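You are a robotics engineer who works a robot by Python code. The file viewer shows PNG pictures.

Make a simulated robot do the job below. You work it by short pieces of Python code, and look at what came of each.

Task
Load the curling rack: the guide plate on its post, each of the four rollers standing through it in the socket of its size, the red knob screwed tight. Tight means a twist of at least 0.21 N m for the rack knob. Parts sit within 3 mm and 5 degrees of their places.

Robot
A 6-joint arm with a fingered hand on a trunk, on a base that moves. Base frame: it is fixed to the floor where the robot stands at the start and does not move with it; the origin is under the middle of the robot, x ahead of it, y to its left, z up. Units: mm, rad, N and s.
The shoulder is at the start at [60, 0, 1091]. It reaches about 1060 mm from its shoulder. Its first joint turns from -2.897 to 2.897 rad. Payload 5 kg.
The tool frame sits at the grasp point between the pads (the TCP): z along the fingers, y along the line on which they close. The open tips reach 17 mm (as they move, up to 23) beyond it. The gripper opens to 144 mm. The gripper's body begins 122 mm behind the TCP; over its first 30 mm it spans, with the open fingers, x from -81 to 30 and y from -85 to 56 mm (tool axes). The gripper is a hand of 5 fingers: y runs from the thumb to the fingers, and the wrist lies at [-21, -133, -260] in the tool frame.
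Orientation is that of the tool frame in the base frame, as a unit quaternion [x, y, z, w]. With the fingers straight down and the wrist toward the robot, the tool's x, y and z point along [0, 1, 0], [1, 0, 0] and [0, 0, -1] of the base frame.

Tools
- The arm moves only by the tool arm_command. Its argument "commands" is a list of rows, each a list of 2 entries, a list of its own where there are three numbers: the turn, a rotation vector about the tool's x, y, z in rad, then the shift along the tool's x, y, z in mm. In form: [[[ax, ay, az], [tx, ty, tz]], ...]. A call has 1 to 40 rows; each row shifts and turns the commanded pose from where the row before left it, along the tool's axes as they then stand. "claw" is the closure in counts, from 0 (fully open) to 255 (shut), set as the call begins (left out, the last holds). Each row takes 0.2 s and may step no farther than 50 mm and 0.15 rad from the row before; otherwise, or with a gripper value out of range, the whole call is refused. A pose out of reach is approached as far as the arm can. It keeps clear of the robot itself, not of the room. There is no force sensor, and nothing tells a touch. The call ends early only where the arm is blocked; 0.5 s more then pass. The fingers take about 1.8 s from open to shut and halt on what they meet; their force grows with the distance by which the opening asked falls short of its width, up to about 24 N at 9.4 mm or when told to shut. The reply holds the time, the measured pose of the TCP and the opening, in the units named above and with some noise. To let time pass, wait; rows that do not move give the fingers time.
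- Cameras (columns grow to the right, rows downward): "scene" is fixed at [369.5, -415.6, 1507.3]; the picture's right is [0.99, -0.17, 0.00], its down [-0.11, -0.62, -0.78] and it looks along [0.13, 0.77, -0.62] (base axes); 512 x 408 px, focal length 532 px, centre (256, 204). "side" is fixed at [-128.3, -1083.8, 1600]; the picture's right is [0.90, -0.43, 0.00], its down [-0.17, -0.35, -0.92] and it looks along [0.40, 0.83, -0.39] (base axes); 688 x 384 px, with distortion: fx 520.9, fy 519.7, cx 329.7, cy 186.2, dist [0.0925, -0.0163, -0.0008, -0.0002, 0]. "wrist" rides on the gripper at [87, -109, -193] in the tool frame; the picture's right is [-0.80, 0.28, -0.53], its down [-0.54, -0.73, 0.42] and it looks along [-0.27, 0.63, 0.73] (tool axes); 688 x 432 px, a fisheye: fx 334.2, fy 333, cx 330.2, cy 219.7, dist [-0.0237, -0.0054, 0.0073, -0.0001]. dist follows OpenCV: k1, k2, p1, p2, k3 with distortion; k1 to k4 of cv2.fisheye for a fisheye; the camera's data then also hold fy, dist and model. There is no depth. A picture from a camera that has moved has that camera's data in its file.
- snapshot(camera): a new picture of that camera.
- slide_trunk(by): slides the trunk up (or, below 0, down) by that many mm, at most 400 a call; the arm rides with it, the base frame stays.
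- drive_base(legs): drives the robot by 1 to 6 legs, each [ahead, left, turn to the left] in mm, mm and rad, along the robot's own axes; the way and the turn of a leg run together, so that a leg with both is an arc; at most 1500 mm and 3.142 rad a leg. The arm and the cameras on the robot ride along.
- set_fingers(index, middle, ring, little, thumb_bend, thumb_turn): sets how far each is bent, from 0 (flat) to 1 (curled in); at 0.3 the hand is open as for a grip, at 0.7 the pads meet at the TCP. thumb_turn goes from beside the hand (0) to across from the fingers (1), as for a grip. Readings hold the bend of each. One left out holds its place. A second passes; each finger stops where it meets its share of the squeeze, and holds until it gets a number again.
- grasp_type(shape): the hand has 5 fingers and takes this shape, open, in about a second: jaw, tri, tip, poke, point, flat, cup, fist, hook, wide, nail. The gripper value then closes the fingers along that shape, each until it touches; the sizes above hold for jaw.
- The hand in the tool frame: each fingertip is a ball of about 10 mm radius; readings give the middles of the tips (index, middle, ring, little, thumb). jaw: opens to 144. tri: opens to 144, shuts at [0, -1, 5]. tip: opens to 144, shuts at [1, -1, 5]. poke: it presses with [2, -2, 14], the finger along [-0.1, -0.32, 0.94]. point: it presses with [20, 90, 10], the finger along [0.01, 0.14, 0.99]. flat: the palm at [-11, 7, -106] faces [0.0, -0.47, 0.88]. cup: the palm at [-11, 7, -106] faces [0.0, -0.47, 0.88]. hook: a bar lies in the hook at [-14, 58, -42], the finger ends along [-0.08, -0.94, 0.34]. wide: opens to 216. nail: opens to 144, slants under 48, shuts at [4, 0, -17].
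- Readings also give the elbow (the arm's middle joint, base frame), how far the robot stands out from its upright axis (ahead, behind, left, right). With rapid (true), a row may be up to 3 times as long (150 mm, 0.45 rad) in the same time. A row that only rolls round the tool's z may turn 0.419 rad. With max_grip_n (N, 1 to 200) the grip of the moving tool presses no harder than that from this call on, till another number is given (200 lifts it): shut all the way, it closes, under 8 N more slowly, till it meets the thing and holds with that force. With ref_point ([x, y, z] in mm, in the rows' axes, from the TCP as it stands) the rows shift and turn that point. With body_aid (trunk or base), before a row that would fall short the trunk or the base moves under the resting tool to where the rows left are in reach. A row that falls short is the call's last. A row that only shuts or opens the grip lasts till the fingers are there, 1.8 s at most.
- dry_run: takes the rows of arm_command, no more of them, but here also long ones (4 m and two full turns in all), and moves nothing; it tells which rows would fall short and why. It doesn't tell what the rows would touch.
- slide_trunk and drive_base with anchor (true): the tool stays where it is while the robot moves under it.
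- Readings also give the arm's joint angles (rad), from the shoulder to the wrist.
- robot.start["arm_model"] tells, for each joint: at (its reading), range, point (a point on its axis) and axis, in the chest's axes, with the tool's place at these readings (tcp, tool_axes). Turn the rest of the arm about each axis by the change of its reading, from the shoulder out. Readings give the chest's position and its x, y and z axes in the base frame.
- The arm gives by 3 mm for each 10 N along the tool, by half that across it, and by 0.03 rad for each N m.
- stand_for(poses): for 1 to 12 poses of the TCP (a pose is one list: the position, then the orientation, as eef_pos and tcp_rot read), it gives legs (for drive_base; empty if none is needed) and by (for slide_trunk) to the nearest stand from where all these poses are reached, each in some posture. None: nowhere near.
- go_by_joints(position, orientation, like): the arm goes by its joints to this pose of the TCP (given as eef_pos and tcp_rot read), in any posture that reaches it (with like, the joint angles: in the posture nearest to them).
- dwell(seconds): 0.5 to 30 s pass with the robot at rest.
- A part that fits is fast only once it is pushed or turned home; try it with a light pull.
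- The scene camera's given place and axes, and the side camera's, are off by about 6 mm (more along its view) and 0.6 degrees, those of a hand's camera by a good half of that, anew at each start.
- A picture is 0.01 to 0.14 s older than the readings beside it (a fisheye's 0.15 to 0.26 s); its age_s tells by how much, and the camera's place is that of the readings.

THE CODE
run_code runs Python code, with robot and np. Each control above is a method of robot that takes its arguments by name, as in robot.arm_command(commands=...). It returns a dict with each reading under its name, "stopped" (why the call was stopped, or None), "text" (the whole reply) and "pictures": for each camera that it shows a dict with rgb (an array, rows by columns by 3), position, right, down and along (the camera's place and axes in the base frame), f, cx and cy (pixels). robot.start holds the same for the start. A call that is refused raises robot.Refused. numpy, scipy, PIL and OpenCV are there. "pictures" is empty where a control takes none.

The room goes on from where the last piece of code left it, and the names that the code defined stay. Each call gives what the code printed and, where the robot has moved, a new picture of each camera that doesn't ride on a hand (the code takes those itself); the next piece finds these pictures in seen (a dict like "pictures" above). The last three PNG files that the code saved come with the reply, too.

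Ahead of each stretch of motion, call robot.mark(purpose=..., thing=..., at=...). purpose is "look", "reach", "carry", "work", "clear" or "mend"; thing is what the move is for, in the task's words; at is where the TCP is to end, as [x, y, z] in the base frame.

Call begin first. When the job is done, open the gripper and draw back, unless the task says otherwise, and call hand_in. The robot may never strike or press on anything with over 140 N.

Request:
begin()

```text
The code runs in /workdir/runs/start0.
clock: 0.0
eef_pos: [254.2, 380.8, 1109.2]
tcp_rot: [0.707, 0.707, 0.0, 0.001]
grip_width: 143.6
shape: jaw
bend: [0.3, 0.3, 0.3, 0.3, 0.3, 0.97]
fingertips: [[9.3, 81.0, 4.5], [-15.8, 82.1, 5.4], [-39.4, 83.2, 0.5], [-60.9, 80.0, -26.4], [0.2, -83.5, 3.3]]
joint angles: [-1.403, -0.232, 0.0, 2.079, -1.107, 1.487, 1.176]
elbow: [52.0, -43.8, 1444.5]
trunk travel left (down, up): [-500.0, 90.0]
robot x, y, heading: [0.1, -0.4, 0.004]
stands out: [361.0, 319.0, 485.0, 319.0]
chest position: [0.4, 1.6, 1091.1]
chest axes: [[1.0, 0.0, 0.0001], [0.0, 1.0, -0.0012], [-0.0001, 0.0012, 1.0]]
at 0 s; pictures: scene, side
```

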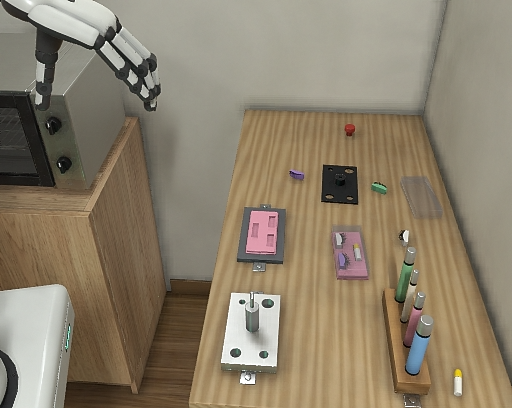

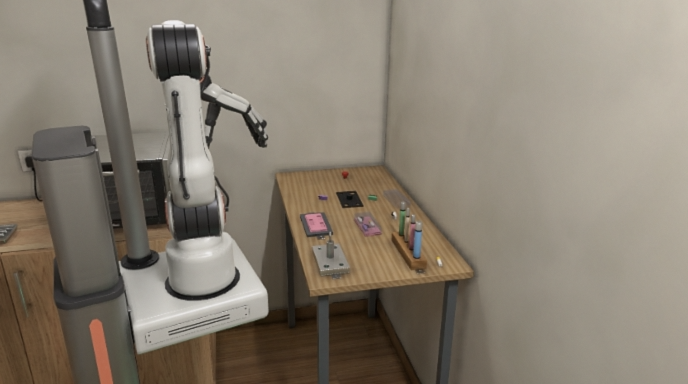

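```python
from PIL import Image
import cv2, json
print({k:(v if k!='pictures' else None) for k,v in robot.start.items()})
P=robot.start['pictures']
for k,v in P.items():
    print(k,{a:(b if a!='rgb' else b.shape) for a,b in v.items()})
def crop(im,box,s,name):
    I=Image.fromarray(im).crop(box); I=I.resize((I.width*s,I.height*s),Image.BICUBIC); I.save(name)
crop(P['scene']['rgb'],(190,100,512,408),4,'a.png')
crop(P['side']['rgb'],(270,150,480,300),6,'b.png')
```

```text
{'stopped': None, 'text': 'clock: 0.0\neef_pos: [254.2, 380.8, 1109.2]\ntcp_rot: [0.707, 0.707, 0.0, 0.001]\ngrip_width: 143.6\nshape: jaw\nbend: [0.3, 0.3, 0.3, 0.3, 0.3, 0.97]\nfingertips: [[9.3, 81.0, 4.5], [-15.8, 82.1, 5.4], [-39.4, 83.2, 0.5], [-60.9, 80.0, -26.4], [0.2, -83.5, 3.3]]\njoint angles: [-1.403, -0.232, 0.0, 2.079, -1.107, 1.487, 1.176]\nelbow: [52.0, -43.8, 1444.5]\ntrunk travel left (down, up): [-500.0, 90.0]\nrobot x, y, heading: [0.1, -0.4, 0.004]\nstands out: [361.0, 319.0, 485.0, 319.0]\nchest position: [0.4, 1.6, 1091.1]\nchest axes: [[1.0, 0.0, 0.0001], [0.0, 1.0, -0.0012], [-0.0001, 0.0012, 1.0]]', 'clock': 0.0, 'eef_pos': [254.2, 380.8, 1109.2], 'tcp_rot': [0.707, 0.707, 0.0, 0.001], 'grip_width': 143.6, 'shape': 'jaw', 'bend': [0.3, 0.3, 0.3, 0.3, 0.3, 0.97], 'fingertips': [[9.3, 81.0, 4.5], [-15.8, 82.1, 5.4], [-39.4, 83.2, 0.5], [-60.9, 80.0, -26.4], [0.2, -83.5, 3.3]], 'joint angles': [-1.403, -0.232, 0.0, 2.079, -1.107, 1.487, 1.176], 'elbow': [52.0, -43.8, 1444.5], 'trunk travel left (down, up)': [-500.0, 90.0], 'robot x, y, heading': [0.1, -0.4, 0.004], 'stands out': [361.0, 319.0, 485.0, 319.0], 'chest position': [0.4, 1.6, 1091.1], 'chest axes': [[1.0, 0.0, 0.0001], [0.0, 1.0, -0.0012], [-0.0001, 0.0012, 1.0]], 'pictures': None, 'arm_model': {'at': [-1.40359, -0.23265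, 0.0, 2.07834, -1.10584, 1.48667, 1.17722], 'range': [[-2.86234, 2.86234], [-1.46608, 2.05949], [0.0, 0.0], [0.03491, 2.56563], [-2.86234, 2.86234], [-2.86234, 2.86234], [-3.00197, 3.00197]], 'point': [[60.1, -1.1, -171.4], [60.1, -1.3, 0.2], [56.1, -25.5, 103.5], [53.0, -44.5, 353.4], [75.8, 90.5, 355.6], [120.4, 355.4, 280.2], [162.6, 355.4, 224.3]], 'axis': [[-0.0001, 0.0012, -1.0], [-0.9861, 0.1664, 0.0003], [0.0, 0.0, 0.0], [-0.9861, 0.1664, 0.0003], [0.1602, 0.9494, -0.2703], [-0.3378, 0.3332, -0.8803], [0.6017, 0.001, -0.7987]], 'slides': [False, False, False, False, False, False, False], 'tcp': [253.7, 377.0, 20.0], 'tool_axes': [[0.0, 1.0, 0.0012], [1.0, 0.0, -0.0002], [-0.0002, 0.0012, -1.0]]}}
scene {'position': array([ 369.5, -415.6, 1507.3]), 'right': array([ 0.9856, -0.1689,  0.    ]), 'down': array([-0.1054, -0.6154, -0.7811]), 'along': array([ 0.1319,  0.7699, -0.6244]), 'f': 532.4, 'cx': 256.0, 'cy': 204.0, 'age_s': 0.114, 'rgb': (408, 512, 3)}
wrist {'position': array([ 143.2,  467.3, 1302.4]), 'right': array([ 0.2829, -0.7961,  0.5349]), 'down': array([-0.7259, -0.5422, -0.4231]), 'along': array([ 0.6269, -0.2686, -0.7314]), 'f': 334.2, 'cx': 330.2, 'cy': 219.7, 'fy': 333.0, 'dist': array([-0.0237, -0.0054,  0.0073, -0.0001]), 'model': 'fisheye', 'age_s': 0.234, 'rgb': (432, 688, 3)}
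side {'position': array([ -128.3, -1083.8,  1600. ]), 'right': array([ 0.903 , -0.4297,  0.    ]), 'down': array([-0.1689, -0.3549, -0.9195]), 'along': array([ 0.3952,  0.8303, -0.393 ]), 'f': 520.9, 'cx': 329.7, 'cy': 186.2, 'fy': 519.7, 'dist': array([ 0.0925, -0.0163, -0.0008, -0.0002,  0.    ]), 'model': 'radial', 'age_s': 0.11, 'rgb': (384, 688, 3)}
at 0 s; pictures: a.png, b.png
```

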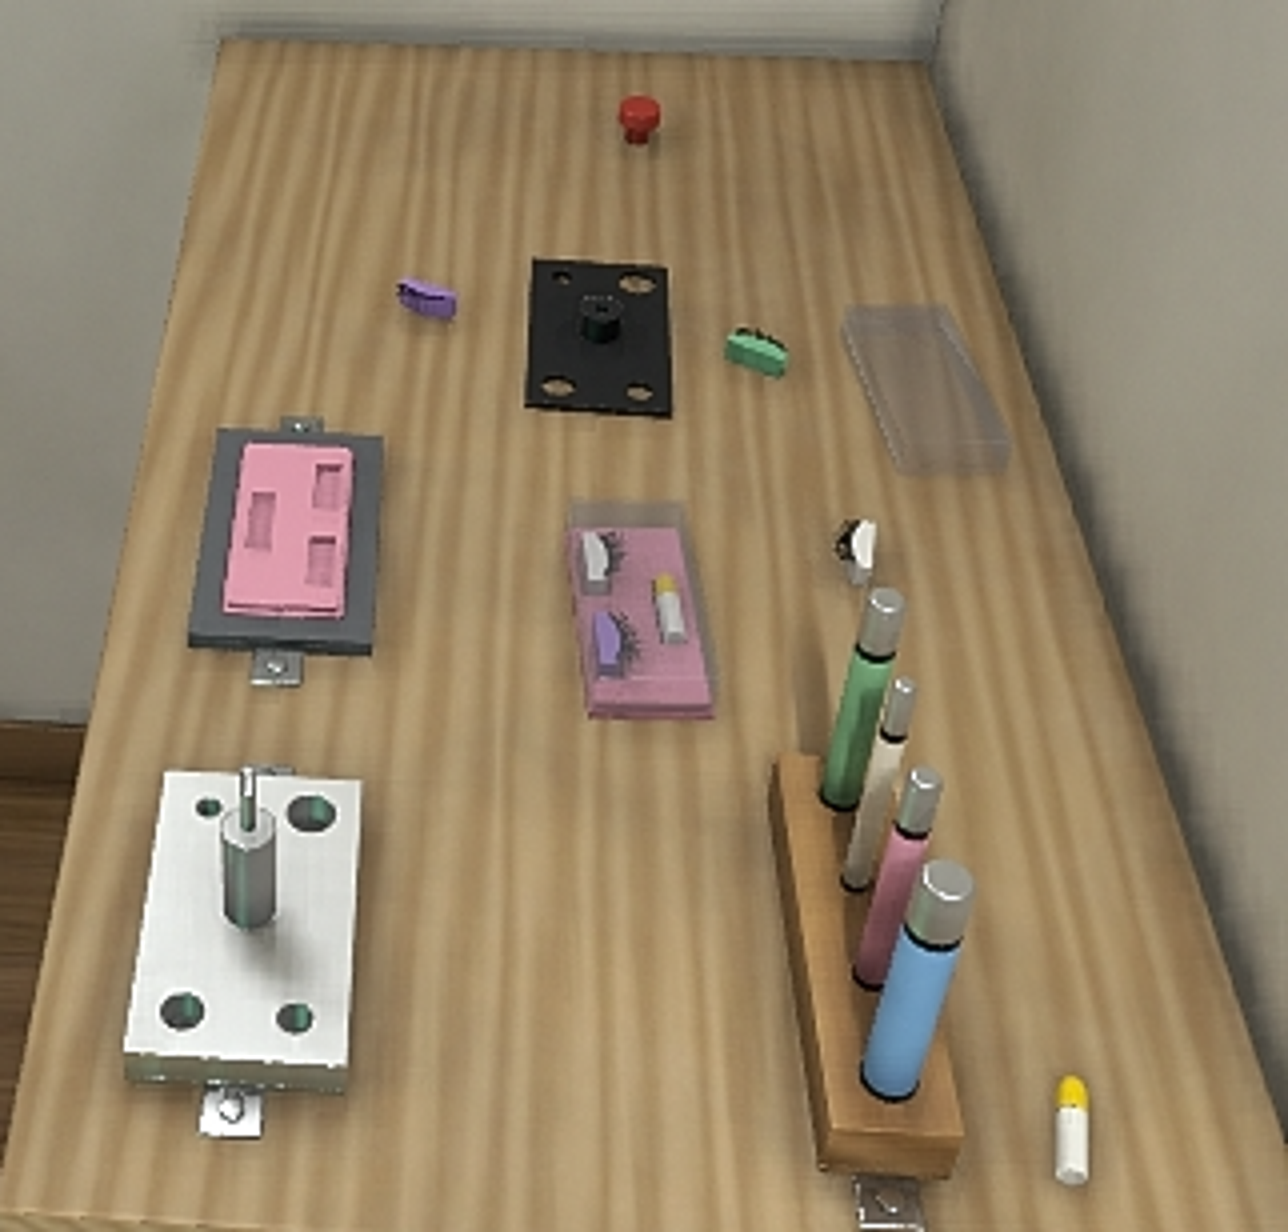

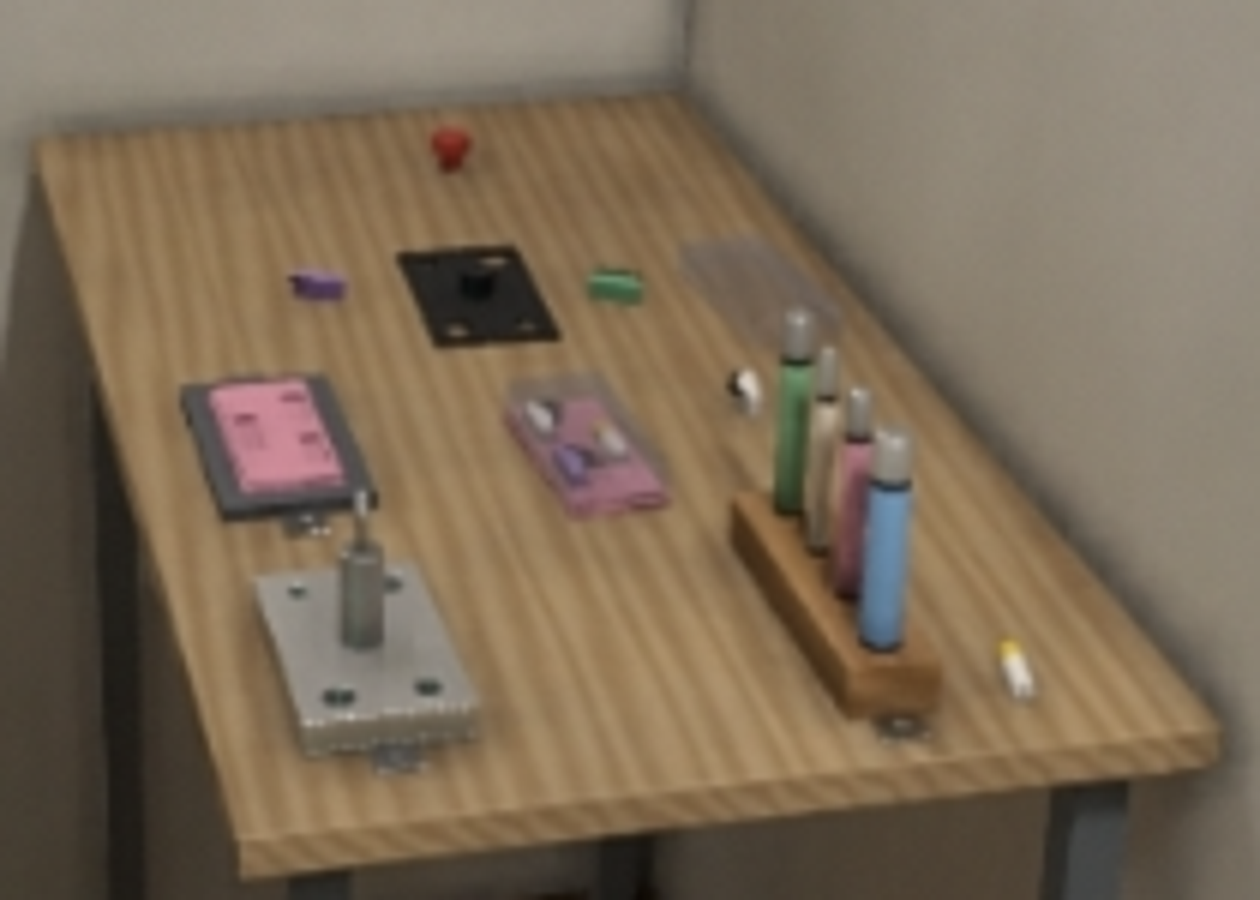

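```python
from scipy.spatial.transform import Rotation as Rot
from scipy.optimize import least_squares
def snap(cam,n=1):
    ims=[]
    for i in range(n):
        r=robot.snapshot(camera=cam); p=r['pictures'][cam]; ims.append(p['rgb'].astype(float))
    p=dict(p); p['rgb']=np.clip(np.mean(ims,0)+0.5,0,255).astype(np.uint8); p['f32']=np.mean(ims,0); p['read']={k:v for k,v in r.items() if k not in('pictures','text')}
    return p
S0=snap('scene',8); D0=snap('side',8); W0=snap('wrist',2)
print(W0['read'])
def zoom(p,box,s,name,grid=10,gamma=1.0,pts=None):
    from PIL import ImageDraw
    im=p['rgb'] if isinstance(p,dict) else p
    if gamma!=1: im=(255*(im/255.)**gamma).astype(np.uint8)
    I=Image.fromarray(im).crop(box); I=I.resize((I.width*s,I.height*s),Image.BICUBIC)
    d=ImageDraw.Draw(I)
    if grid:
        for x in range(-(-box[0]//grid)*grid,box[2],grid):
            X=(x-box[0]+0.5)*s; d.line([X,0,X,8],fill=(255,255,0)); d.text((X+2,8),str(x),fill=(255,255,0))
        for y in range(-(-box[1]//grid)*grid,box[3],grid):
            Y=(y-box[1]+0.5)*s; d.line([0,Y,8,Y],fill=(255,255,0)); d.text((10,Y-4),str(y),fill=(255,255,0))
    if pts is not None:
        for q in pts:
            X=(q[0]-box[0]+0.5)*s;Y=(q[1]-box[1]+0.5)*s; d.ellipse([X-1.5,Y-1.5,X+1.5,Y+1.5],fill=(255,0,0))
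    if name: I.save(name)
    return I
zoom(S0,(210,280,300,395),10,'a.png')
zoom(S0,(305,115,375,210),12,'b.png',gamma=0.6)
Image.fromarray(W0['rgb']).resize((1376,864)).save('c.png')
```

```text
{'stopped': None, 'taken': ''}
at 0 s; pictures: a.png, b.png, c.png
```

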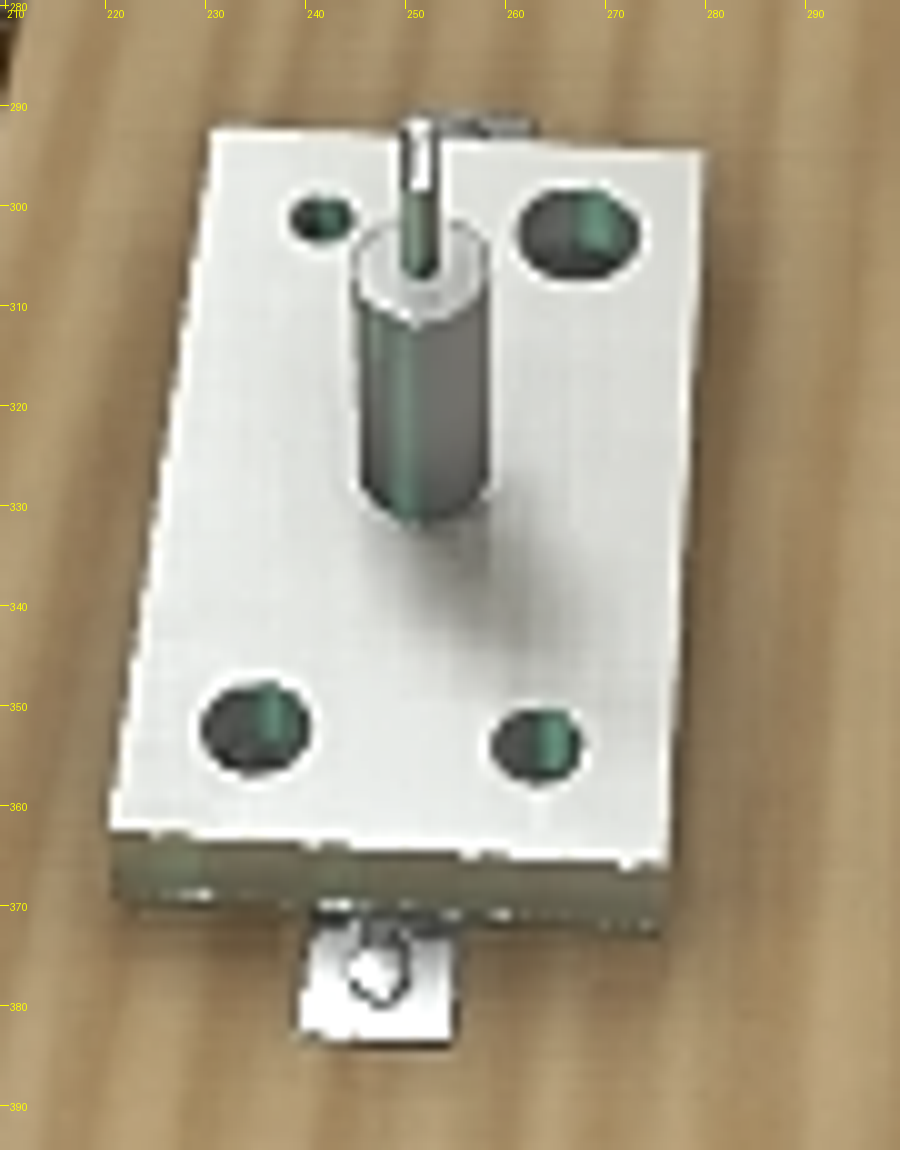

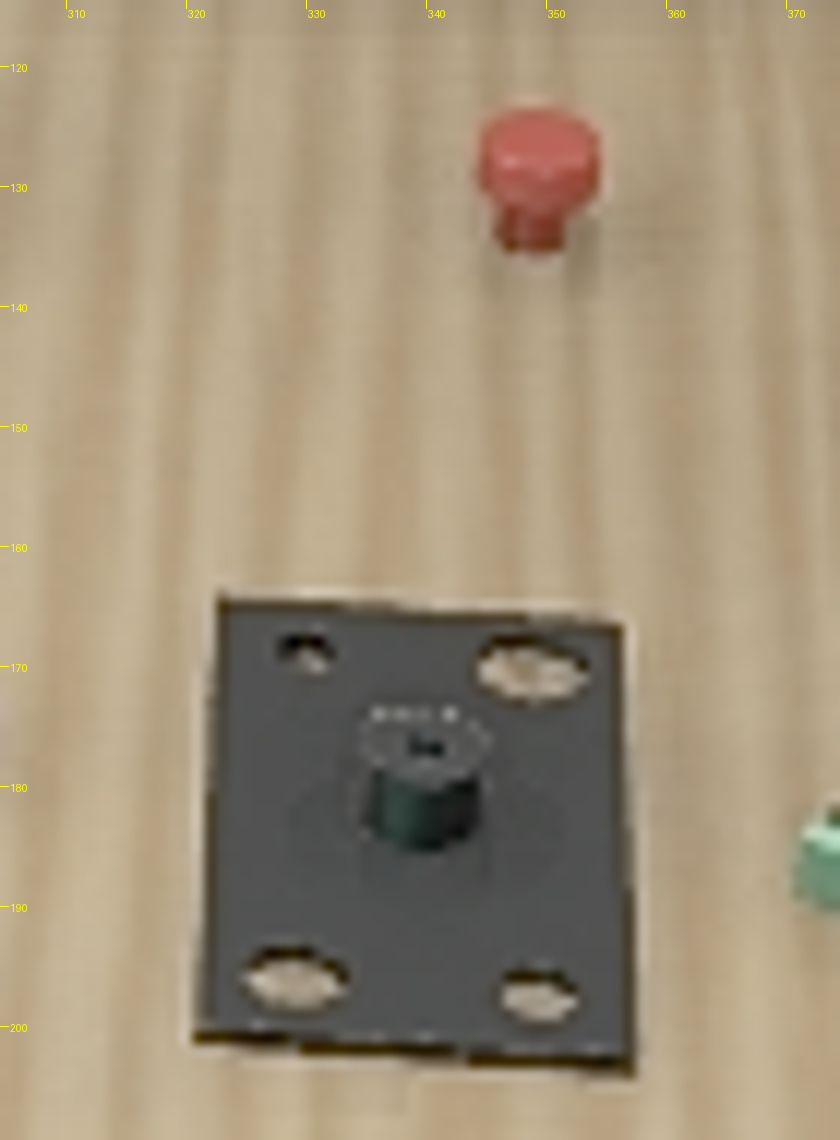

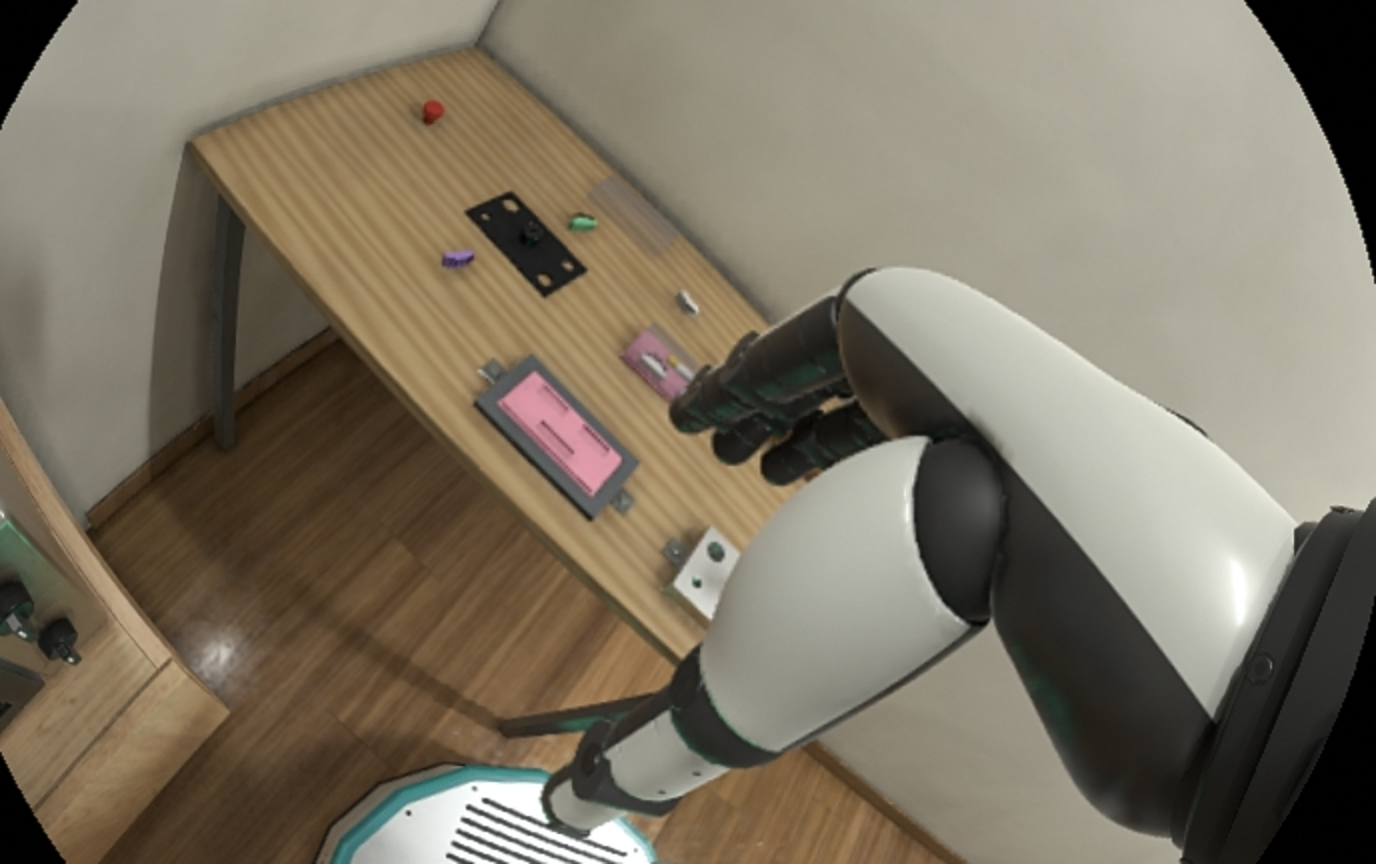

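```python
zoom(S0,(370,235,450,408),7,'a.png')
zoom(D0,(305,190,435,290),10,'b.png',gamma=0.8)
zoom(W0,(195,35,315,165),9,'c.png',gamma=0.6)
```

```text
at 0 s; pictures: a.png, b.png, c.png
```

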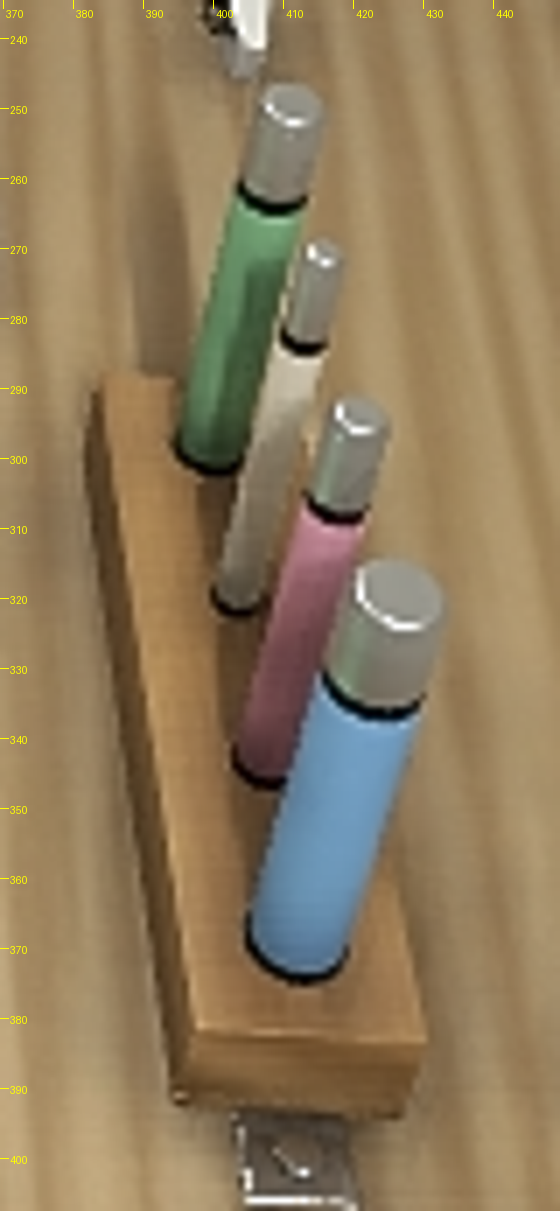

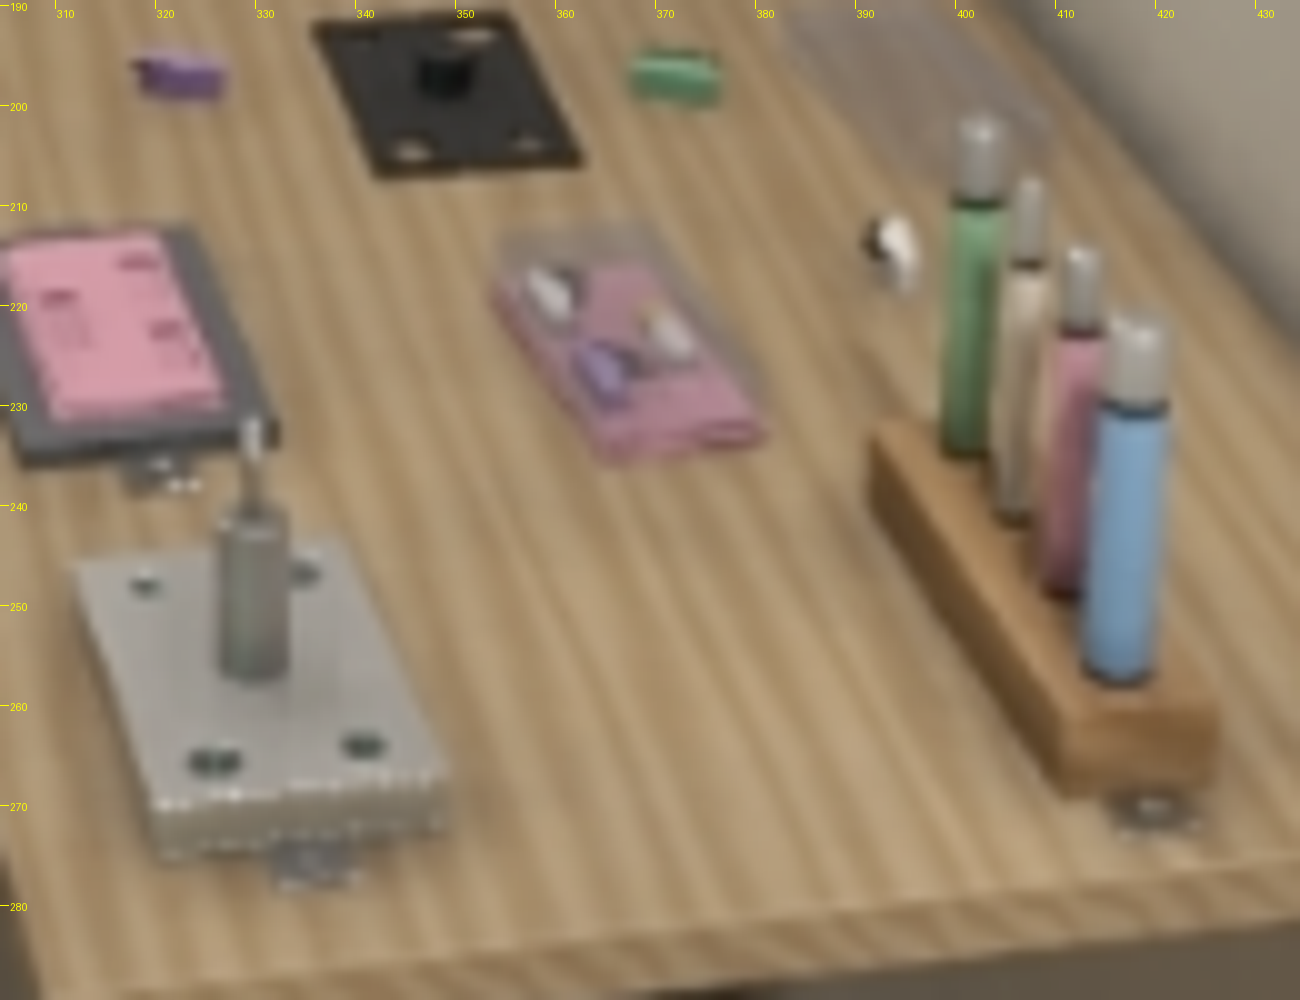

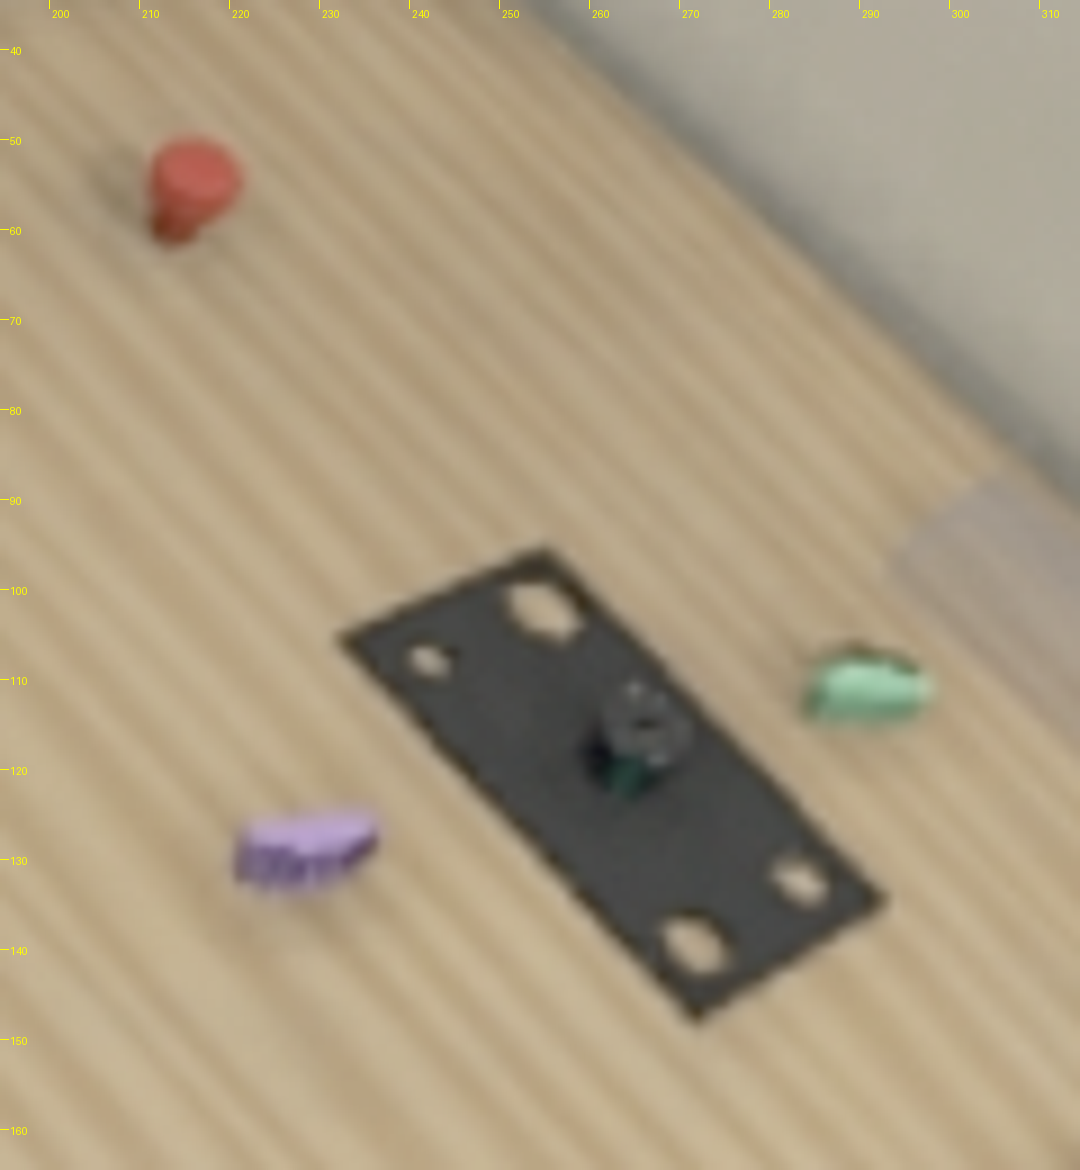

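```python
def camR(p):
    M=np.array([p['right'],p['down'],p['along']],float).T
    U,_,Vt=np.linalg.svd(M); return U@Vt
def proj_cam(p,Xc):
    Xc=np.atleast_2d(Xc); m=p.get('model'); fy=p.get('fy',p['f'])
    if m=='fisheye':
        r=np.hypot(Xc[:,0],Xc[:,1]); th=np.arctan2(r,Xc[:,2]); k=p['dist']
        td=th*(1+k[0]*th**2+k[1]*th**4+k[2]*th**6+k[3]*th**8); s=td/np.maximum(r,1e-9)
        x=Xc[:,0]*s;y=Xc[:,1]*s
    else:
        x=Xc[:,0]/Xc[:,2];y=Xc[:,1]/Xc[:,2]
        if m=='radial':
            k1,k2,p1,p2,k3=p['dist']; r2=x*x+y*y; g=1+k1*r2+k2*r2**2+k3*r2**3
            x,y=x*g+2*p1*x*y+p2*(r2+2*x*x), y*g+p1*(r2+2*y*y)+2*p2*x*y
    return np.stack([p['f']*x+p['cx'],fy*y+p['cy']],1)
def campose(p,d=None):
    R=camR(p); t=np.array(p['position'],float)
    if d is not None:
        t=t+R@d[:3]; R=R@Rot.from_rotvec(d[3:6]).as_matrix()
    return R,t
def proj(p,X,d=None):
    R,t=campose(p,d); return proj_cam(p,(np.atleast_2d(X)-t)@R)
def ray(p,uv,d=None):
    R,t=campose(p,d); fy=p.get('fy',p['f']); m=p.get('model')
    x=(uv[0]-p['cx'])/p['f']; y=(uv[1]-p['cy'])/fy
    if m=='fisheye':
        td=np.hypot(x,y); th=td; k=p['dist']
        for i in range(20): th=td/(1+k[0]*th**2+k[1]*th**4+k[2]*th**6+k[3]*th**8)
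        v=np.array([x/td*np.sin(th),y/td*np.sin(th),np.cos(th)])
    else:
        v=np.array([x,y,1.])
        if m=='radial':
            for i in range(20):
                e=np.array(uv)-proj_cam(p,v)[0]; v[:2]+=e/p['f']
    v=R@v; return t,v/np.linalg.norm(v)
def onz(p,uv,z,d=None):
    t,v=ray(p,uv,d); return t+v*(z-t[2])/v[2]
def tri(rs):
    A=np.zeros((3,3));b=np.zeros(3)
    for t,v in rs:
        M=np.eye(3)-np.outer(v,v);A+=M;b+=M@t
    return np.linalg.solve(A,b)
def Z(box,s,d): return {k:np.array([box[0]+v[0]/s-.5,box[1]+v[1]/s-.5]) for k,v in d.items()}
oS={};oD={};oW={}
oS.update(Z((210,280),10,dict(rTL=(210,127),rTR=(706,151),rBR=(668,865),rBL=(109,829),sTL=(322,220),sTR=(579,235),sBL=(256,728),sBR=(537,746),post=(421,270),stud=(420,127))))
oS.update(Z((305,115),12,dict(pTL=(218,598),pTR=(624,624),pBR=(636,1066),pBL=(194,1034),hTL=(306,652),hTR=(532,668),hBL=(295,978),hBR=(539,995),hub=(425,746),knob=(539,140))))
oS.update(Z((370,235),7,dict(green=(293,104),cream=(322,253),pink=(361,414),blue=(400,594),wBL=(197,1030),wBR=(426,1040),wTL=(104,374))))
oD.update(Z((305,190),10,dict(rTL=(73,568),rTR=(340,540),rBR=(448,772),rBL=(157,805),sTL=(146,586),sBL=(215,762),sBR=(363,746),pTL=(311,24),pTR=(510,11),pBR=(586,163),pBL=(375,179),green=(983,128),cream=(1030,186),pink=(1083,254),blue=(1140,328),stud=(251,422),post=(253,513),wBL=(1065,712),wBR=(1220,703),wTL=(872,428))))
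oD.update(Z((270,150),6,dict(knob=(451,138))))
oW.update(Z((195,35),9,dict(pTL=(335,638),pTR=(547,545),pBR=(888,899),pBL=(697,1022),hTL=(430,660),hTR=(545,610),hBL=(695,943),hBR=(800,880),hub=(645,725),knob=(197,170))))
oW.update(Z((0,0),2,dict(rTL=(672,587),rTR=(714,527),sTL=(697,582),sTR=(715.5,550))))
views=[(S0,oS,0),(D0,oD,1),(W0,oW,2)]
def ba(views,flat=()):
    names=sorted({k for _,o,_ in views for k in o if sum(k in o2 for _,o2,_ in views)>1})
    X0=np.array([tri([ray(p,o[k]) for p,o,_ in views if k in o]) for k in names])
    sg=np.array([[4,4,7,.007,.007,.007],[4,4,7,.007,.007,.007],[2,2,3,.004,.004,.004]])
    def f(x):
        d=x[:18].reshape(3,6);X=x[18:].reshape(-1,3);r=[(d/sg).ravel()]
        for p,o,c in views:
            ks=[k for k in o if k in names]
            r.append(((proj(p,X[[names.index(k) for k in ks]],d[c])-np.array([o[k] for k in ks]))/0.4).ravel())
        for g in flat:
            z=X[[names.index(k) for k in g],2]; r.append((z-z.mean())/0.2)
        return np.concatenate(r)
    s=least_squares(f,np.r_[np.zeros(18),X0.ravel()],x_scale=np.r_[sg.ravel(),np.ones(X0.size)],loss='soft_l1')
    return s.x[:18].reshape(3,6),dict(zip(names,s.x[18:].reshape(-1,3))),dict(zip(names,X0)),s
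dC,X,X0,s=ba(views,[('rTL','rTR','rBR','rBL','sTL','sTR','sBL','sBR'),('pTL','pTR','pBR','pBL'),('green','cream','pink','blue'),('wBL','wBR','wTL')])
np.set_printoptions(precision=3,suppress=True,linewidth=160)
print(dC,s.cost)
for k in X: print(k,X[k].round(1),X0[k].round(1))
```

```text
[[ 1.633 -1.143  7.443 -0.002 -0.002  0.002]
 [-1.318  0.235 -3.527  0.005  0.003  0.001]
 [ 0.243  0.224  0.113 -0.001 -0.001 -0.002]] 13.884463457536341
blue [680.6  15.3 922.5] [689.   26.8 906.7]
cream [702.6 105.6 922.5] [711.4 119.2 907.8]
green [714.5 150.3 922.5] [727.3 170.4 902.8]
hBL [684.2 474.9 784.2] [685.9 475.1 785. ]
hBR [726.7 462.7 783.7] [728.7 462.8 784.4]
hTL [714.4 574.1 784.9] [716.1 574.3 786.1]
hTR [756.1 560.9 785. ] [758.1 561.2 786.2]
hub [720.2 517.9 801.9] [722.  518.1 802.9]
knob [806.  721.8 805.4] [806.8 723.7 801.9]
pBL [662.  462.8 783.9] [663.  464.2 779.1]
pBR [738.4 440.4 784. ] [739.5 441.5 779.9]
pTL [702.6 596.7 784. ] [703.1 598.3 780.5]
pTR [779.3 573.7 784. ] [779.2 574.4 781.7]
pink [692.1  60.8 922.5] [700.6  73.5 907.2]
post [456.7 137.3 852.9] [458.4 147.4 839.6]
rBL [398.4  80.2 800.2] [398.3  85.5 789.8]
rBR [481.9  59.4 800.2] [483.1  65.6 789. ]
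rTL [432.  219.4 800.1] [431.9 219.  795.1]
rTR [516.  196.7 800.2] [515.4 196.6 797.5]
sBL [423.3  94.6 800.2] [423.9 101.  788.7]
sBR [466.   83.9 800.2] [467.4  90.9 788. ]
sTL [448.8 195.8 800.1] [448.2 195.7 796.4]
sTR [492.  185.7 800.1] [493.4 185.4 798.7]
stud [457.6 141.5 881.3] [459.5 152.1 867.9]
wBL [651.2  -2.9 809. ] [653.9   1.2 800.4]
wBR [697.5 -13.6 809. ] [703.5  -6.3 795.1]
wTL [696.9 175.8 809. ] [707.5 194.4 787.9]
at 0 s; pictures: none, as the robot has not moved
```

```python
dS,dD,dW=dC
for n,uv in dict(farL=(245,110),farR=(423,115),nearL=(190,403),r=(511,384)).items(): print(n,onz(S0,uv,780,dS).round(0))
for n,uv in dict(nearL=(310,290.5),nearR=(473,271),farL=(276,173),farR=(383,166)).items(): print('side',n,onz(D0,uv,780,dD).round(0))
# cabinet
print('cab top corner',tri([ray(S0,(92,212),dS),ray(W0,(85,329),dW)]).round(0), 'floor',onz(S0,(137,393),0,dS).round(0),onz(W0,(114,356),0,dW).round(0))
print('legs',onz(W0,(113,223),0,dW).round(0),onz(W0,(252,365),0,dW).round(0),onz(D0,(292,327),0,dD).round(0))
for uv in [(160,430),(180,400),(230,383),(275,386),(325,425)]: print(onz(W0,uv,250,dW).round(0))
def Rdown(yaw,tilt=0):
    # yaw: heading of tool y
    y=np.array([np.cos(yaw),np.sin(yaw),0]); z=np.array([0,0,-1.]); R=np.array([np.cross(y,z),y,z]).T
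    return R@Rot.from_rotvec([tilt,0,0]).as_matrix()
def q(R): return Rot.from_matrix(R).as_quat().tolist()
rad=np.radians
for poses in ([[806,722,795]+q(Rdown(rad(42)))],[[720,518,798]+q(Rdown(rad(20)))],[[806,722,795]+q(Rdown(rad(42))),[720,518,798]+q(Rdown(rad(20))),[457,139,870]+q(Rdown(rad(20))),[680,15,910]+q(Rdown(rad(-15)))]):
    r=robot.stand_for(poses=poses); print(r['text'])
Image.fromarray(D0['rgb']).resize((1376,768),Image.BICUBIC).save('a.png')
Image.fromarray(S0['rgb']).resize((1280,1020),Image.BICUBIC).save('b.png')
```

```text
farL [562. 898. 780.]
farR [1038.  786.  780.]
nearL [346.  32. 780.]
r [832. -19. 780.]
side nearL [343.  27. 780.]
side nearR [812. -84. 780.]
side farL [566. 901. 780.]
side farR [1026.  776.  780.]
cab top corner [158. 574. 732.] floor [158. 571.   0.] [150. 567.   0.]
legs [594. 851.  -0.] [392.  73.   0.] [595. 844.   0.]
[ 13. 332. 250.]
[132. 314. 250.]
[256. 192. 250.]
[311.  48. 250.]
[ 244. -182.  250.]
legs: None
by: None
legs: [[0.0, 150.0, 0.0]]
by: 0.0
legs: None
by: None
at 0 s; pictures: scene, side, a.png, b.png
```

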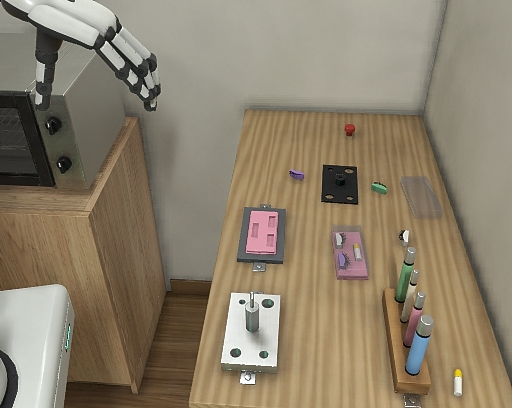

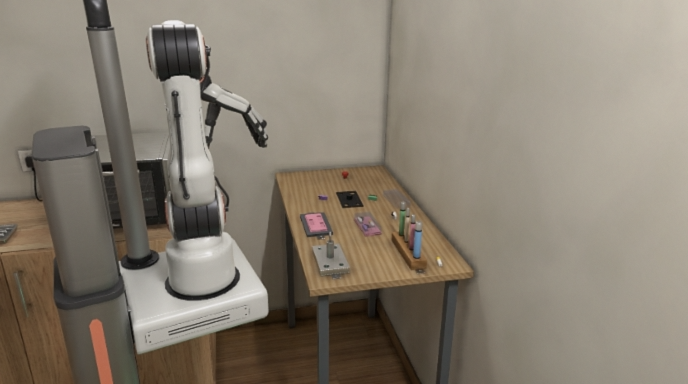

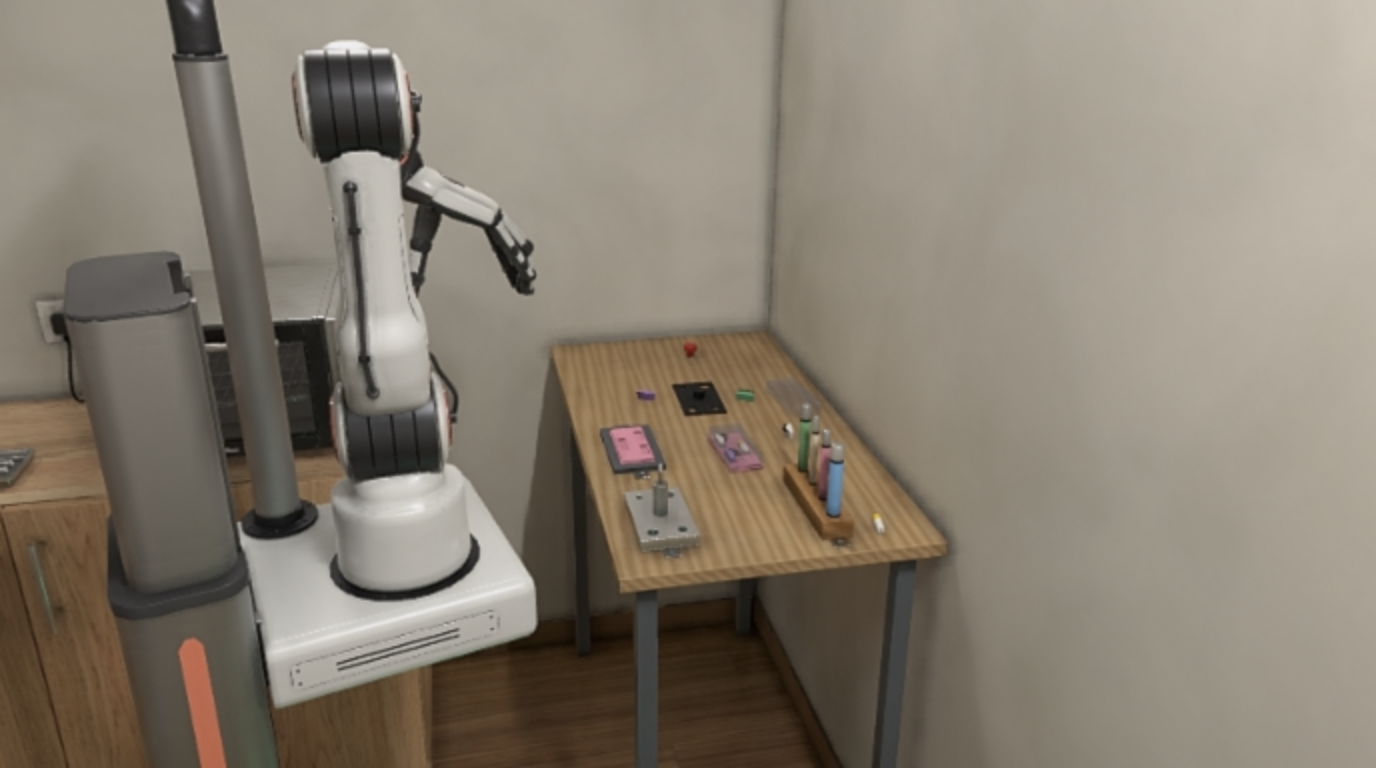

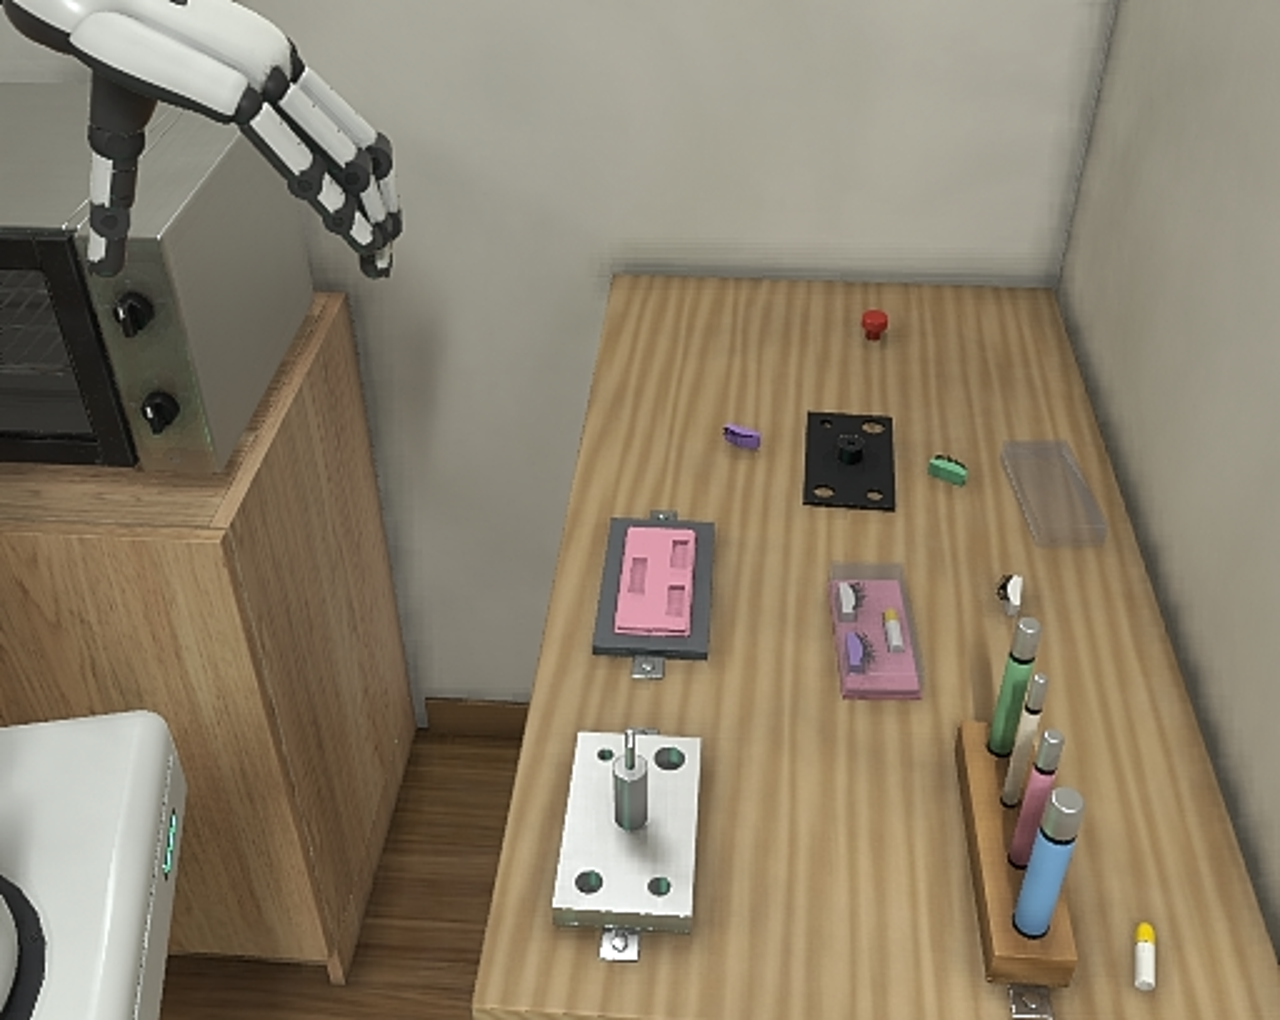

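```python
AM=robot.start['arm_model']
at=np.array(AM['at']);rng=np.array(AM['range']);jp=np.array(AM['point']);ja=np.array(AM['axis'])
J=[0,1,3,4,5,6]
T0=np.eye(4);T0[:3,:3]=Rot.from_matrix(np.array(AM['tool_axes']).T).as_matrix();T0[:3,3]=AM['tcp']
def fk(qq,all_=False):
    T=np.eye(4);pts=[];axs=[]
    for j in J:
        a=ja[j]/np.linalg.norm(ja[j]); pts.append(T[:3,:3]@jp[j]+T[:3,3]); axs.append(T[:3,:3]@a)
        R=Rot.from_rotvec(a*(qq[j]-at[j])).as_matrix();E=np.eye(4);E[:3,:3]=R;E[:3,3]=jp[j]-R@jp[j];T=T@E
    T=T@T0
    return (T,np.array(pts),np.array(axs)) if all_ else T
def ik(p,R,q0,base=(0,0,0),cz=1091):
    Rb=Rot.from_euler('z',base[2]).as_matrix()
    p=Rb.T@(np.array(p,float)-[base[0],base[1],cz]);R=Rb.T@R
    qq=np.array(q0,float)
    for it in range(80):
        T,pts,axs=fk(qq,True)
        e=np.r_[(p-T[:3,3])/300,Rot.from_matrix(R@T[:3,:3].T).as_rotvec()]
        if np.linalg.norm(e)<1e-4: break
        Jm=np.vstack([np.cross(axs,T[:3,3]-pts).T/300,axs.T])
        dq=Jm.T@np.linalg.solve(Jm@Jm.T+1e-3*np.eye(6),e); dq*=min(1,0.3/np.abs(dq).max())
        qq[J]+=dq; qq=np.clip(qq,rng[:,0],rng[:,1])
    return qq,np.linalg.norm(e)*300,np.linalg.svd(Jm)[1][-1] if it else None
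def track(poses,q0,base,cz,n=8):
    out=[];qq=np.array(q0)
    T=fk(qq);Rb=Rot.from_euler('z',base[2]).as_matrix();p0=Rb@T[:3,3]+[base[0],base[1],cz];R0=Rb@T[:3,:3]
    for nm,p,R in poses:
        p=np.array(p,float);rv=Rot.from_matrix(R0.T@R).as_rotvec();ms=9;me=0
        for i in range(1,n+1):
            qq,e,sv=ik(p0+(p-p0)*i/n,R0@Rot.from_rotvec(rv*i/n).as_matrix(),qq,base,cz); ms=min(ms,sv or 9);me=max(me,e)
        print(f'{nm:10s}',qq[J].round(2),'err %.1f maxerr %.1f minsv %.3f'%(e,me,ms)); p0,R0=p,R
    return qq
for base,cz in (((30,200,0),1091),((80,230,0.4),1091),((80,230,0.4),1000)):
    print(base,cz)
    track([('plate',[720,518,798],Rdown(rad(20))),('rack',[457,139,900],Rdown(rad(20))),('blue',[680,15,910],Rdown(rad(-14))),('blue up',[680,15,1000],Rdown(rad(-14))),('rk',[425,95,1000],Rdown(rad(-14))),('rk',[425,95,910],Rdown(rad(-14))),('rk76',[425,95,910],Rdown(rad(76))),('knob',[806,722,798],Rdown(rad(40))),('rack',[457,139,895],Rdown(rad(76))),('rack',[457,139,895],Rdown(rad(-14))),('rack',[457,139,895],Rdown(rad(-104)))],at,base,cz)
```

```text
(30, 200, 0) 1091
plate      [-0.46  0.72  1.67 -0.6   0.15  0.61] err 0.0 maxerr 0.0 minsv 0.060
rack       [ 0.47 -0.16  2.57 -1.86 -0.58  1.51] err 21.1 maxerr 21.1 minsv 0.002
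blue       [ 0.36  0.33  1.96 -2.75 -0.25  2.79] err 0.0 maxerr 0.0 minsv 0.097
blue up    [ 0.36  0.21  1.88 -2.85 -0.48  3.  ] err 2.9 maxerr 2.9 minsv 0.113
rk         [ 0.43 -0.6   2.57 -2.76 -0.57  2.93] err 40.1 maxerr 40.1 minsv 0.145
rk         [ 0.43 -0.45  2.57 -2.55 -0.26  2.54] err 145.9 maxerr 145.9 minsv 0.076
rk76       [ 0.63  0.14  2.23 -2.1  -1.35  1.17] err 0.0 maxerr 114.1 minsv 0.133
knob       [-0.59  1.32  0.55 -2.84 -0.74  3.  ] err 47.8 maxerr 47.8 minsv 0.121
rack       [ 0.5   0.17  2.23 -2.07 -1.25  1.19] err 0.0 maxerr 0.0 minsv 0.153
rack       [ 0.23 -0.32  2.57 -2.86 -0.1   3.  ] err 126.1 maxerr 126.1 minsv 0.031
rack       [-0.2   0.13  2.29 -1.02  1.33  2.04] err 0.0 maxerr 187.2 minsv 0.008
(80, 230, 0.4) 1091
plate      [-0.01  0.59  1.91 -1.63  0.04  1.66] err 0.0 maxerr 0.0 minsv 0.014
rack       [ 1.12 -0.19  2.57 -1.89 -0.76  1.42] err 36.8 maxerr 106.8 minsv 0.013
blue       [ 0.9   0.29  2.02 -2.4  -0.29  2.35] err 0.0 maxerr 0.0 minsv 0.111
blue up    [ 0.9   0.16  1.94 -2.64 -0.51  2.72] err 0.0 maxerr 0.0 minsv 0.121
rk         [ 1.16 -0.63  2.57 -2.42 -0.72  2.46] err 52.3 maxerr 52.3 minsv 0.173
rk         [ 1.16 -0.5   2.57 -2.17 -0.47  2.03] err 161.5 maxerr 161.5 minsv 0.143
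rk76       [ 1.21  0.14  2.23 -2.16 -1.44  1.1 ] err 0.0 maxerr 114.1 minsv 0.206
knob       [-0.16  1.01  1.12 -2.81 -0.43  2.94] err 0.0 maxerr 0.0 minsv 0.123
rack       [ 1.07  0.15  2.26 -2.12 -1.33  1.11] err 0.0 maxerr 0.0 minsv 0.126
rack       [ 0.9  -0.47  2.57 -2.35 -0.27  2.3 ] err 180.4 maxerr 180.4 minsv 0.080
rack       [ 2.71 -1.47  2.57 -1.61 -2.2   3.  ] err 392.8 maxerr 526.0 minsv 0.000
(80, 230, 0.4) 1000
plate      [-0.01  0.42  1.9  -0.25  0.21  0.18] err 0.0 maxerr 0.0 minsv 0.089
rack       [ 1.12 -0.39  2.52  0.52  0.98 -1.82] err 0.0 maxerr 0.0 minsv 0.072
blue       [ 0.9   0.16  1.94  0.24  0.51 -0.68] err 0.0 maxerr 0.0 minsv 0.197
blue up    [ 0.9   0.07  1.81  0.07  0.75 -0.61] err 0.0 maxerr 0.0 minsv 0.207
rk         [ 1.15 -0.7   2.45  0.14  0.99 -0.96] err 0.0 maxerr 0.0 minsv 0.224
rk         [ 1.15 -0.63  2.57  0.34  0.72 -1.05] err 51.0 maxerr 51.0 minsv 0.186
rk76       [ 1.21 -0.02  2.14  0.02  1.7  -2.85] err 0.0 maxerr 19.4 minsv 0.237
knob       [-0.16  0.89  1.11  0.02  0.59 -0.4 ] err 0.0 maxerr 0.0 minsv 0.192
rack       [ 1.07 -0.01  2.18  0.13  1.58 -2.72] err 0.0 maxerr 0.0 minsv 0.192
rack       [ 0.9  -0.62  2.57  0.19  0.56 -0.64] err 72.0 maxerr 72.0 minsv 0.144
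rack       [ 0.34 -0.19  2.36 -1.08  1.5   1.74] err 0.0 maxerr 84.5 minsv 0.132
at 0 s; pictures: none, as the robot has not moved
```

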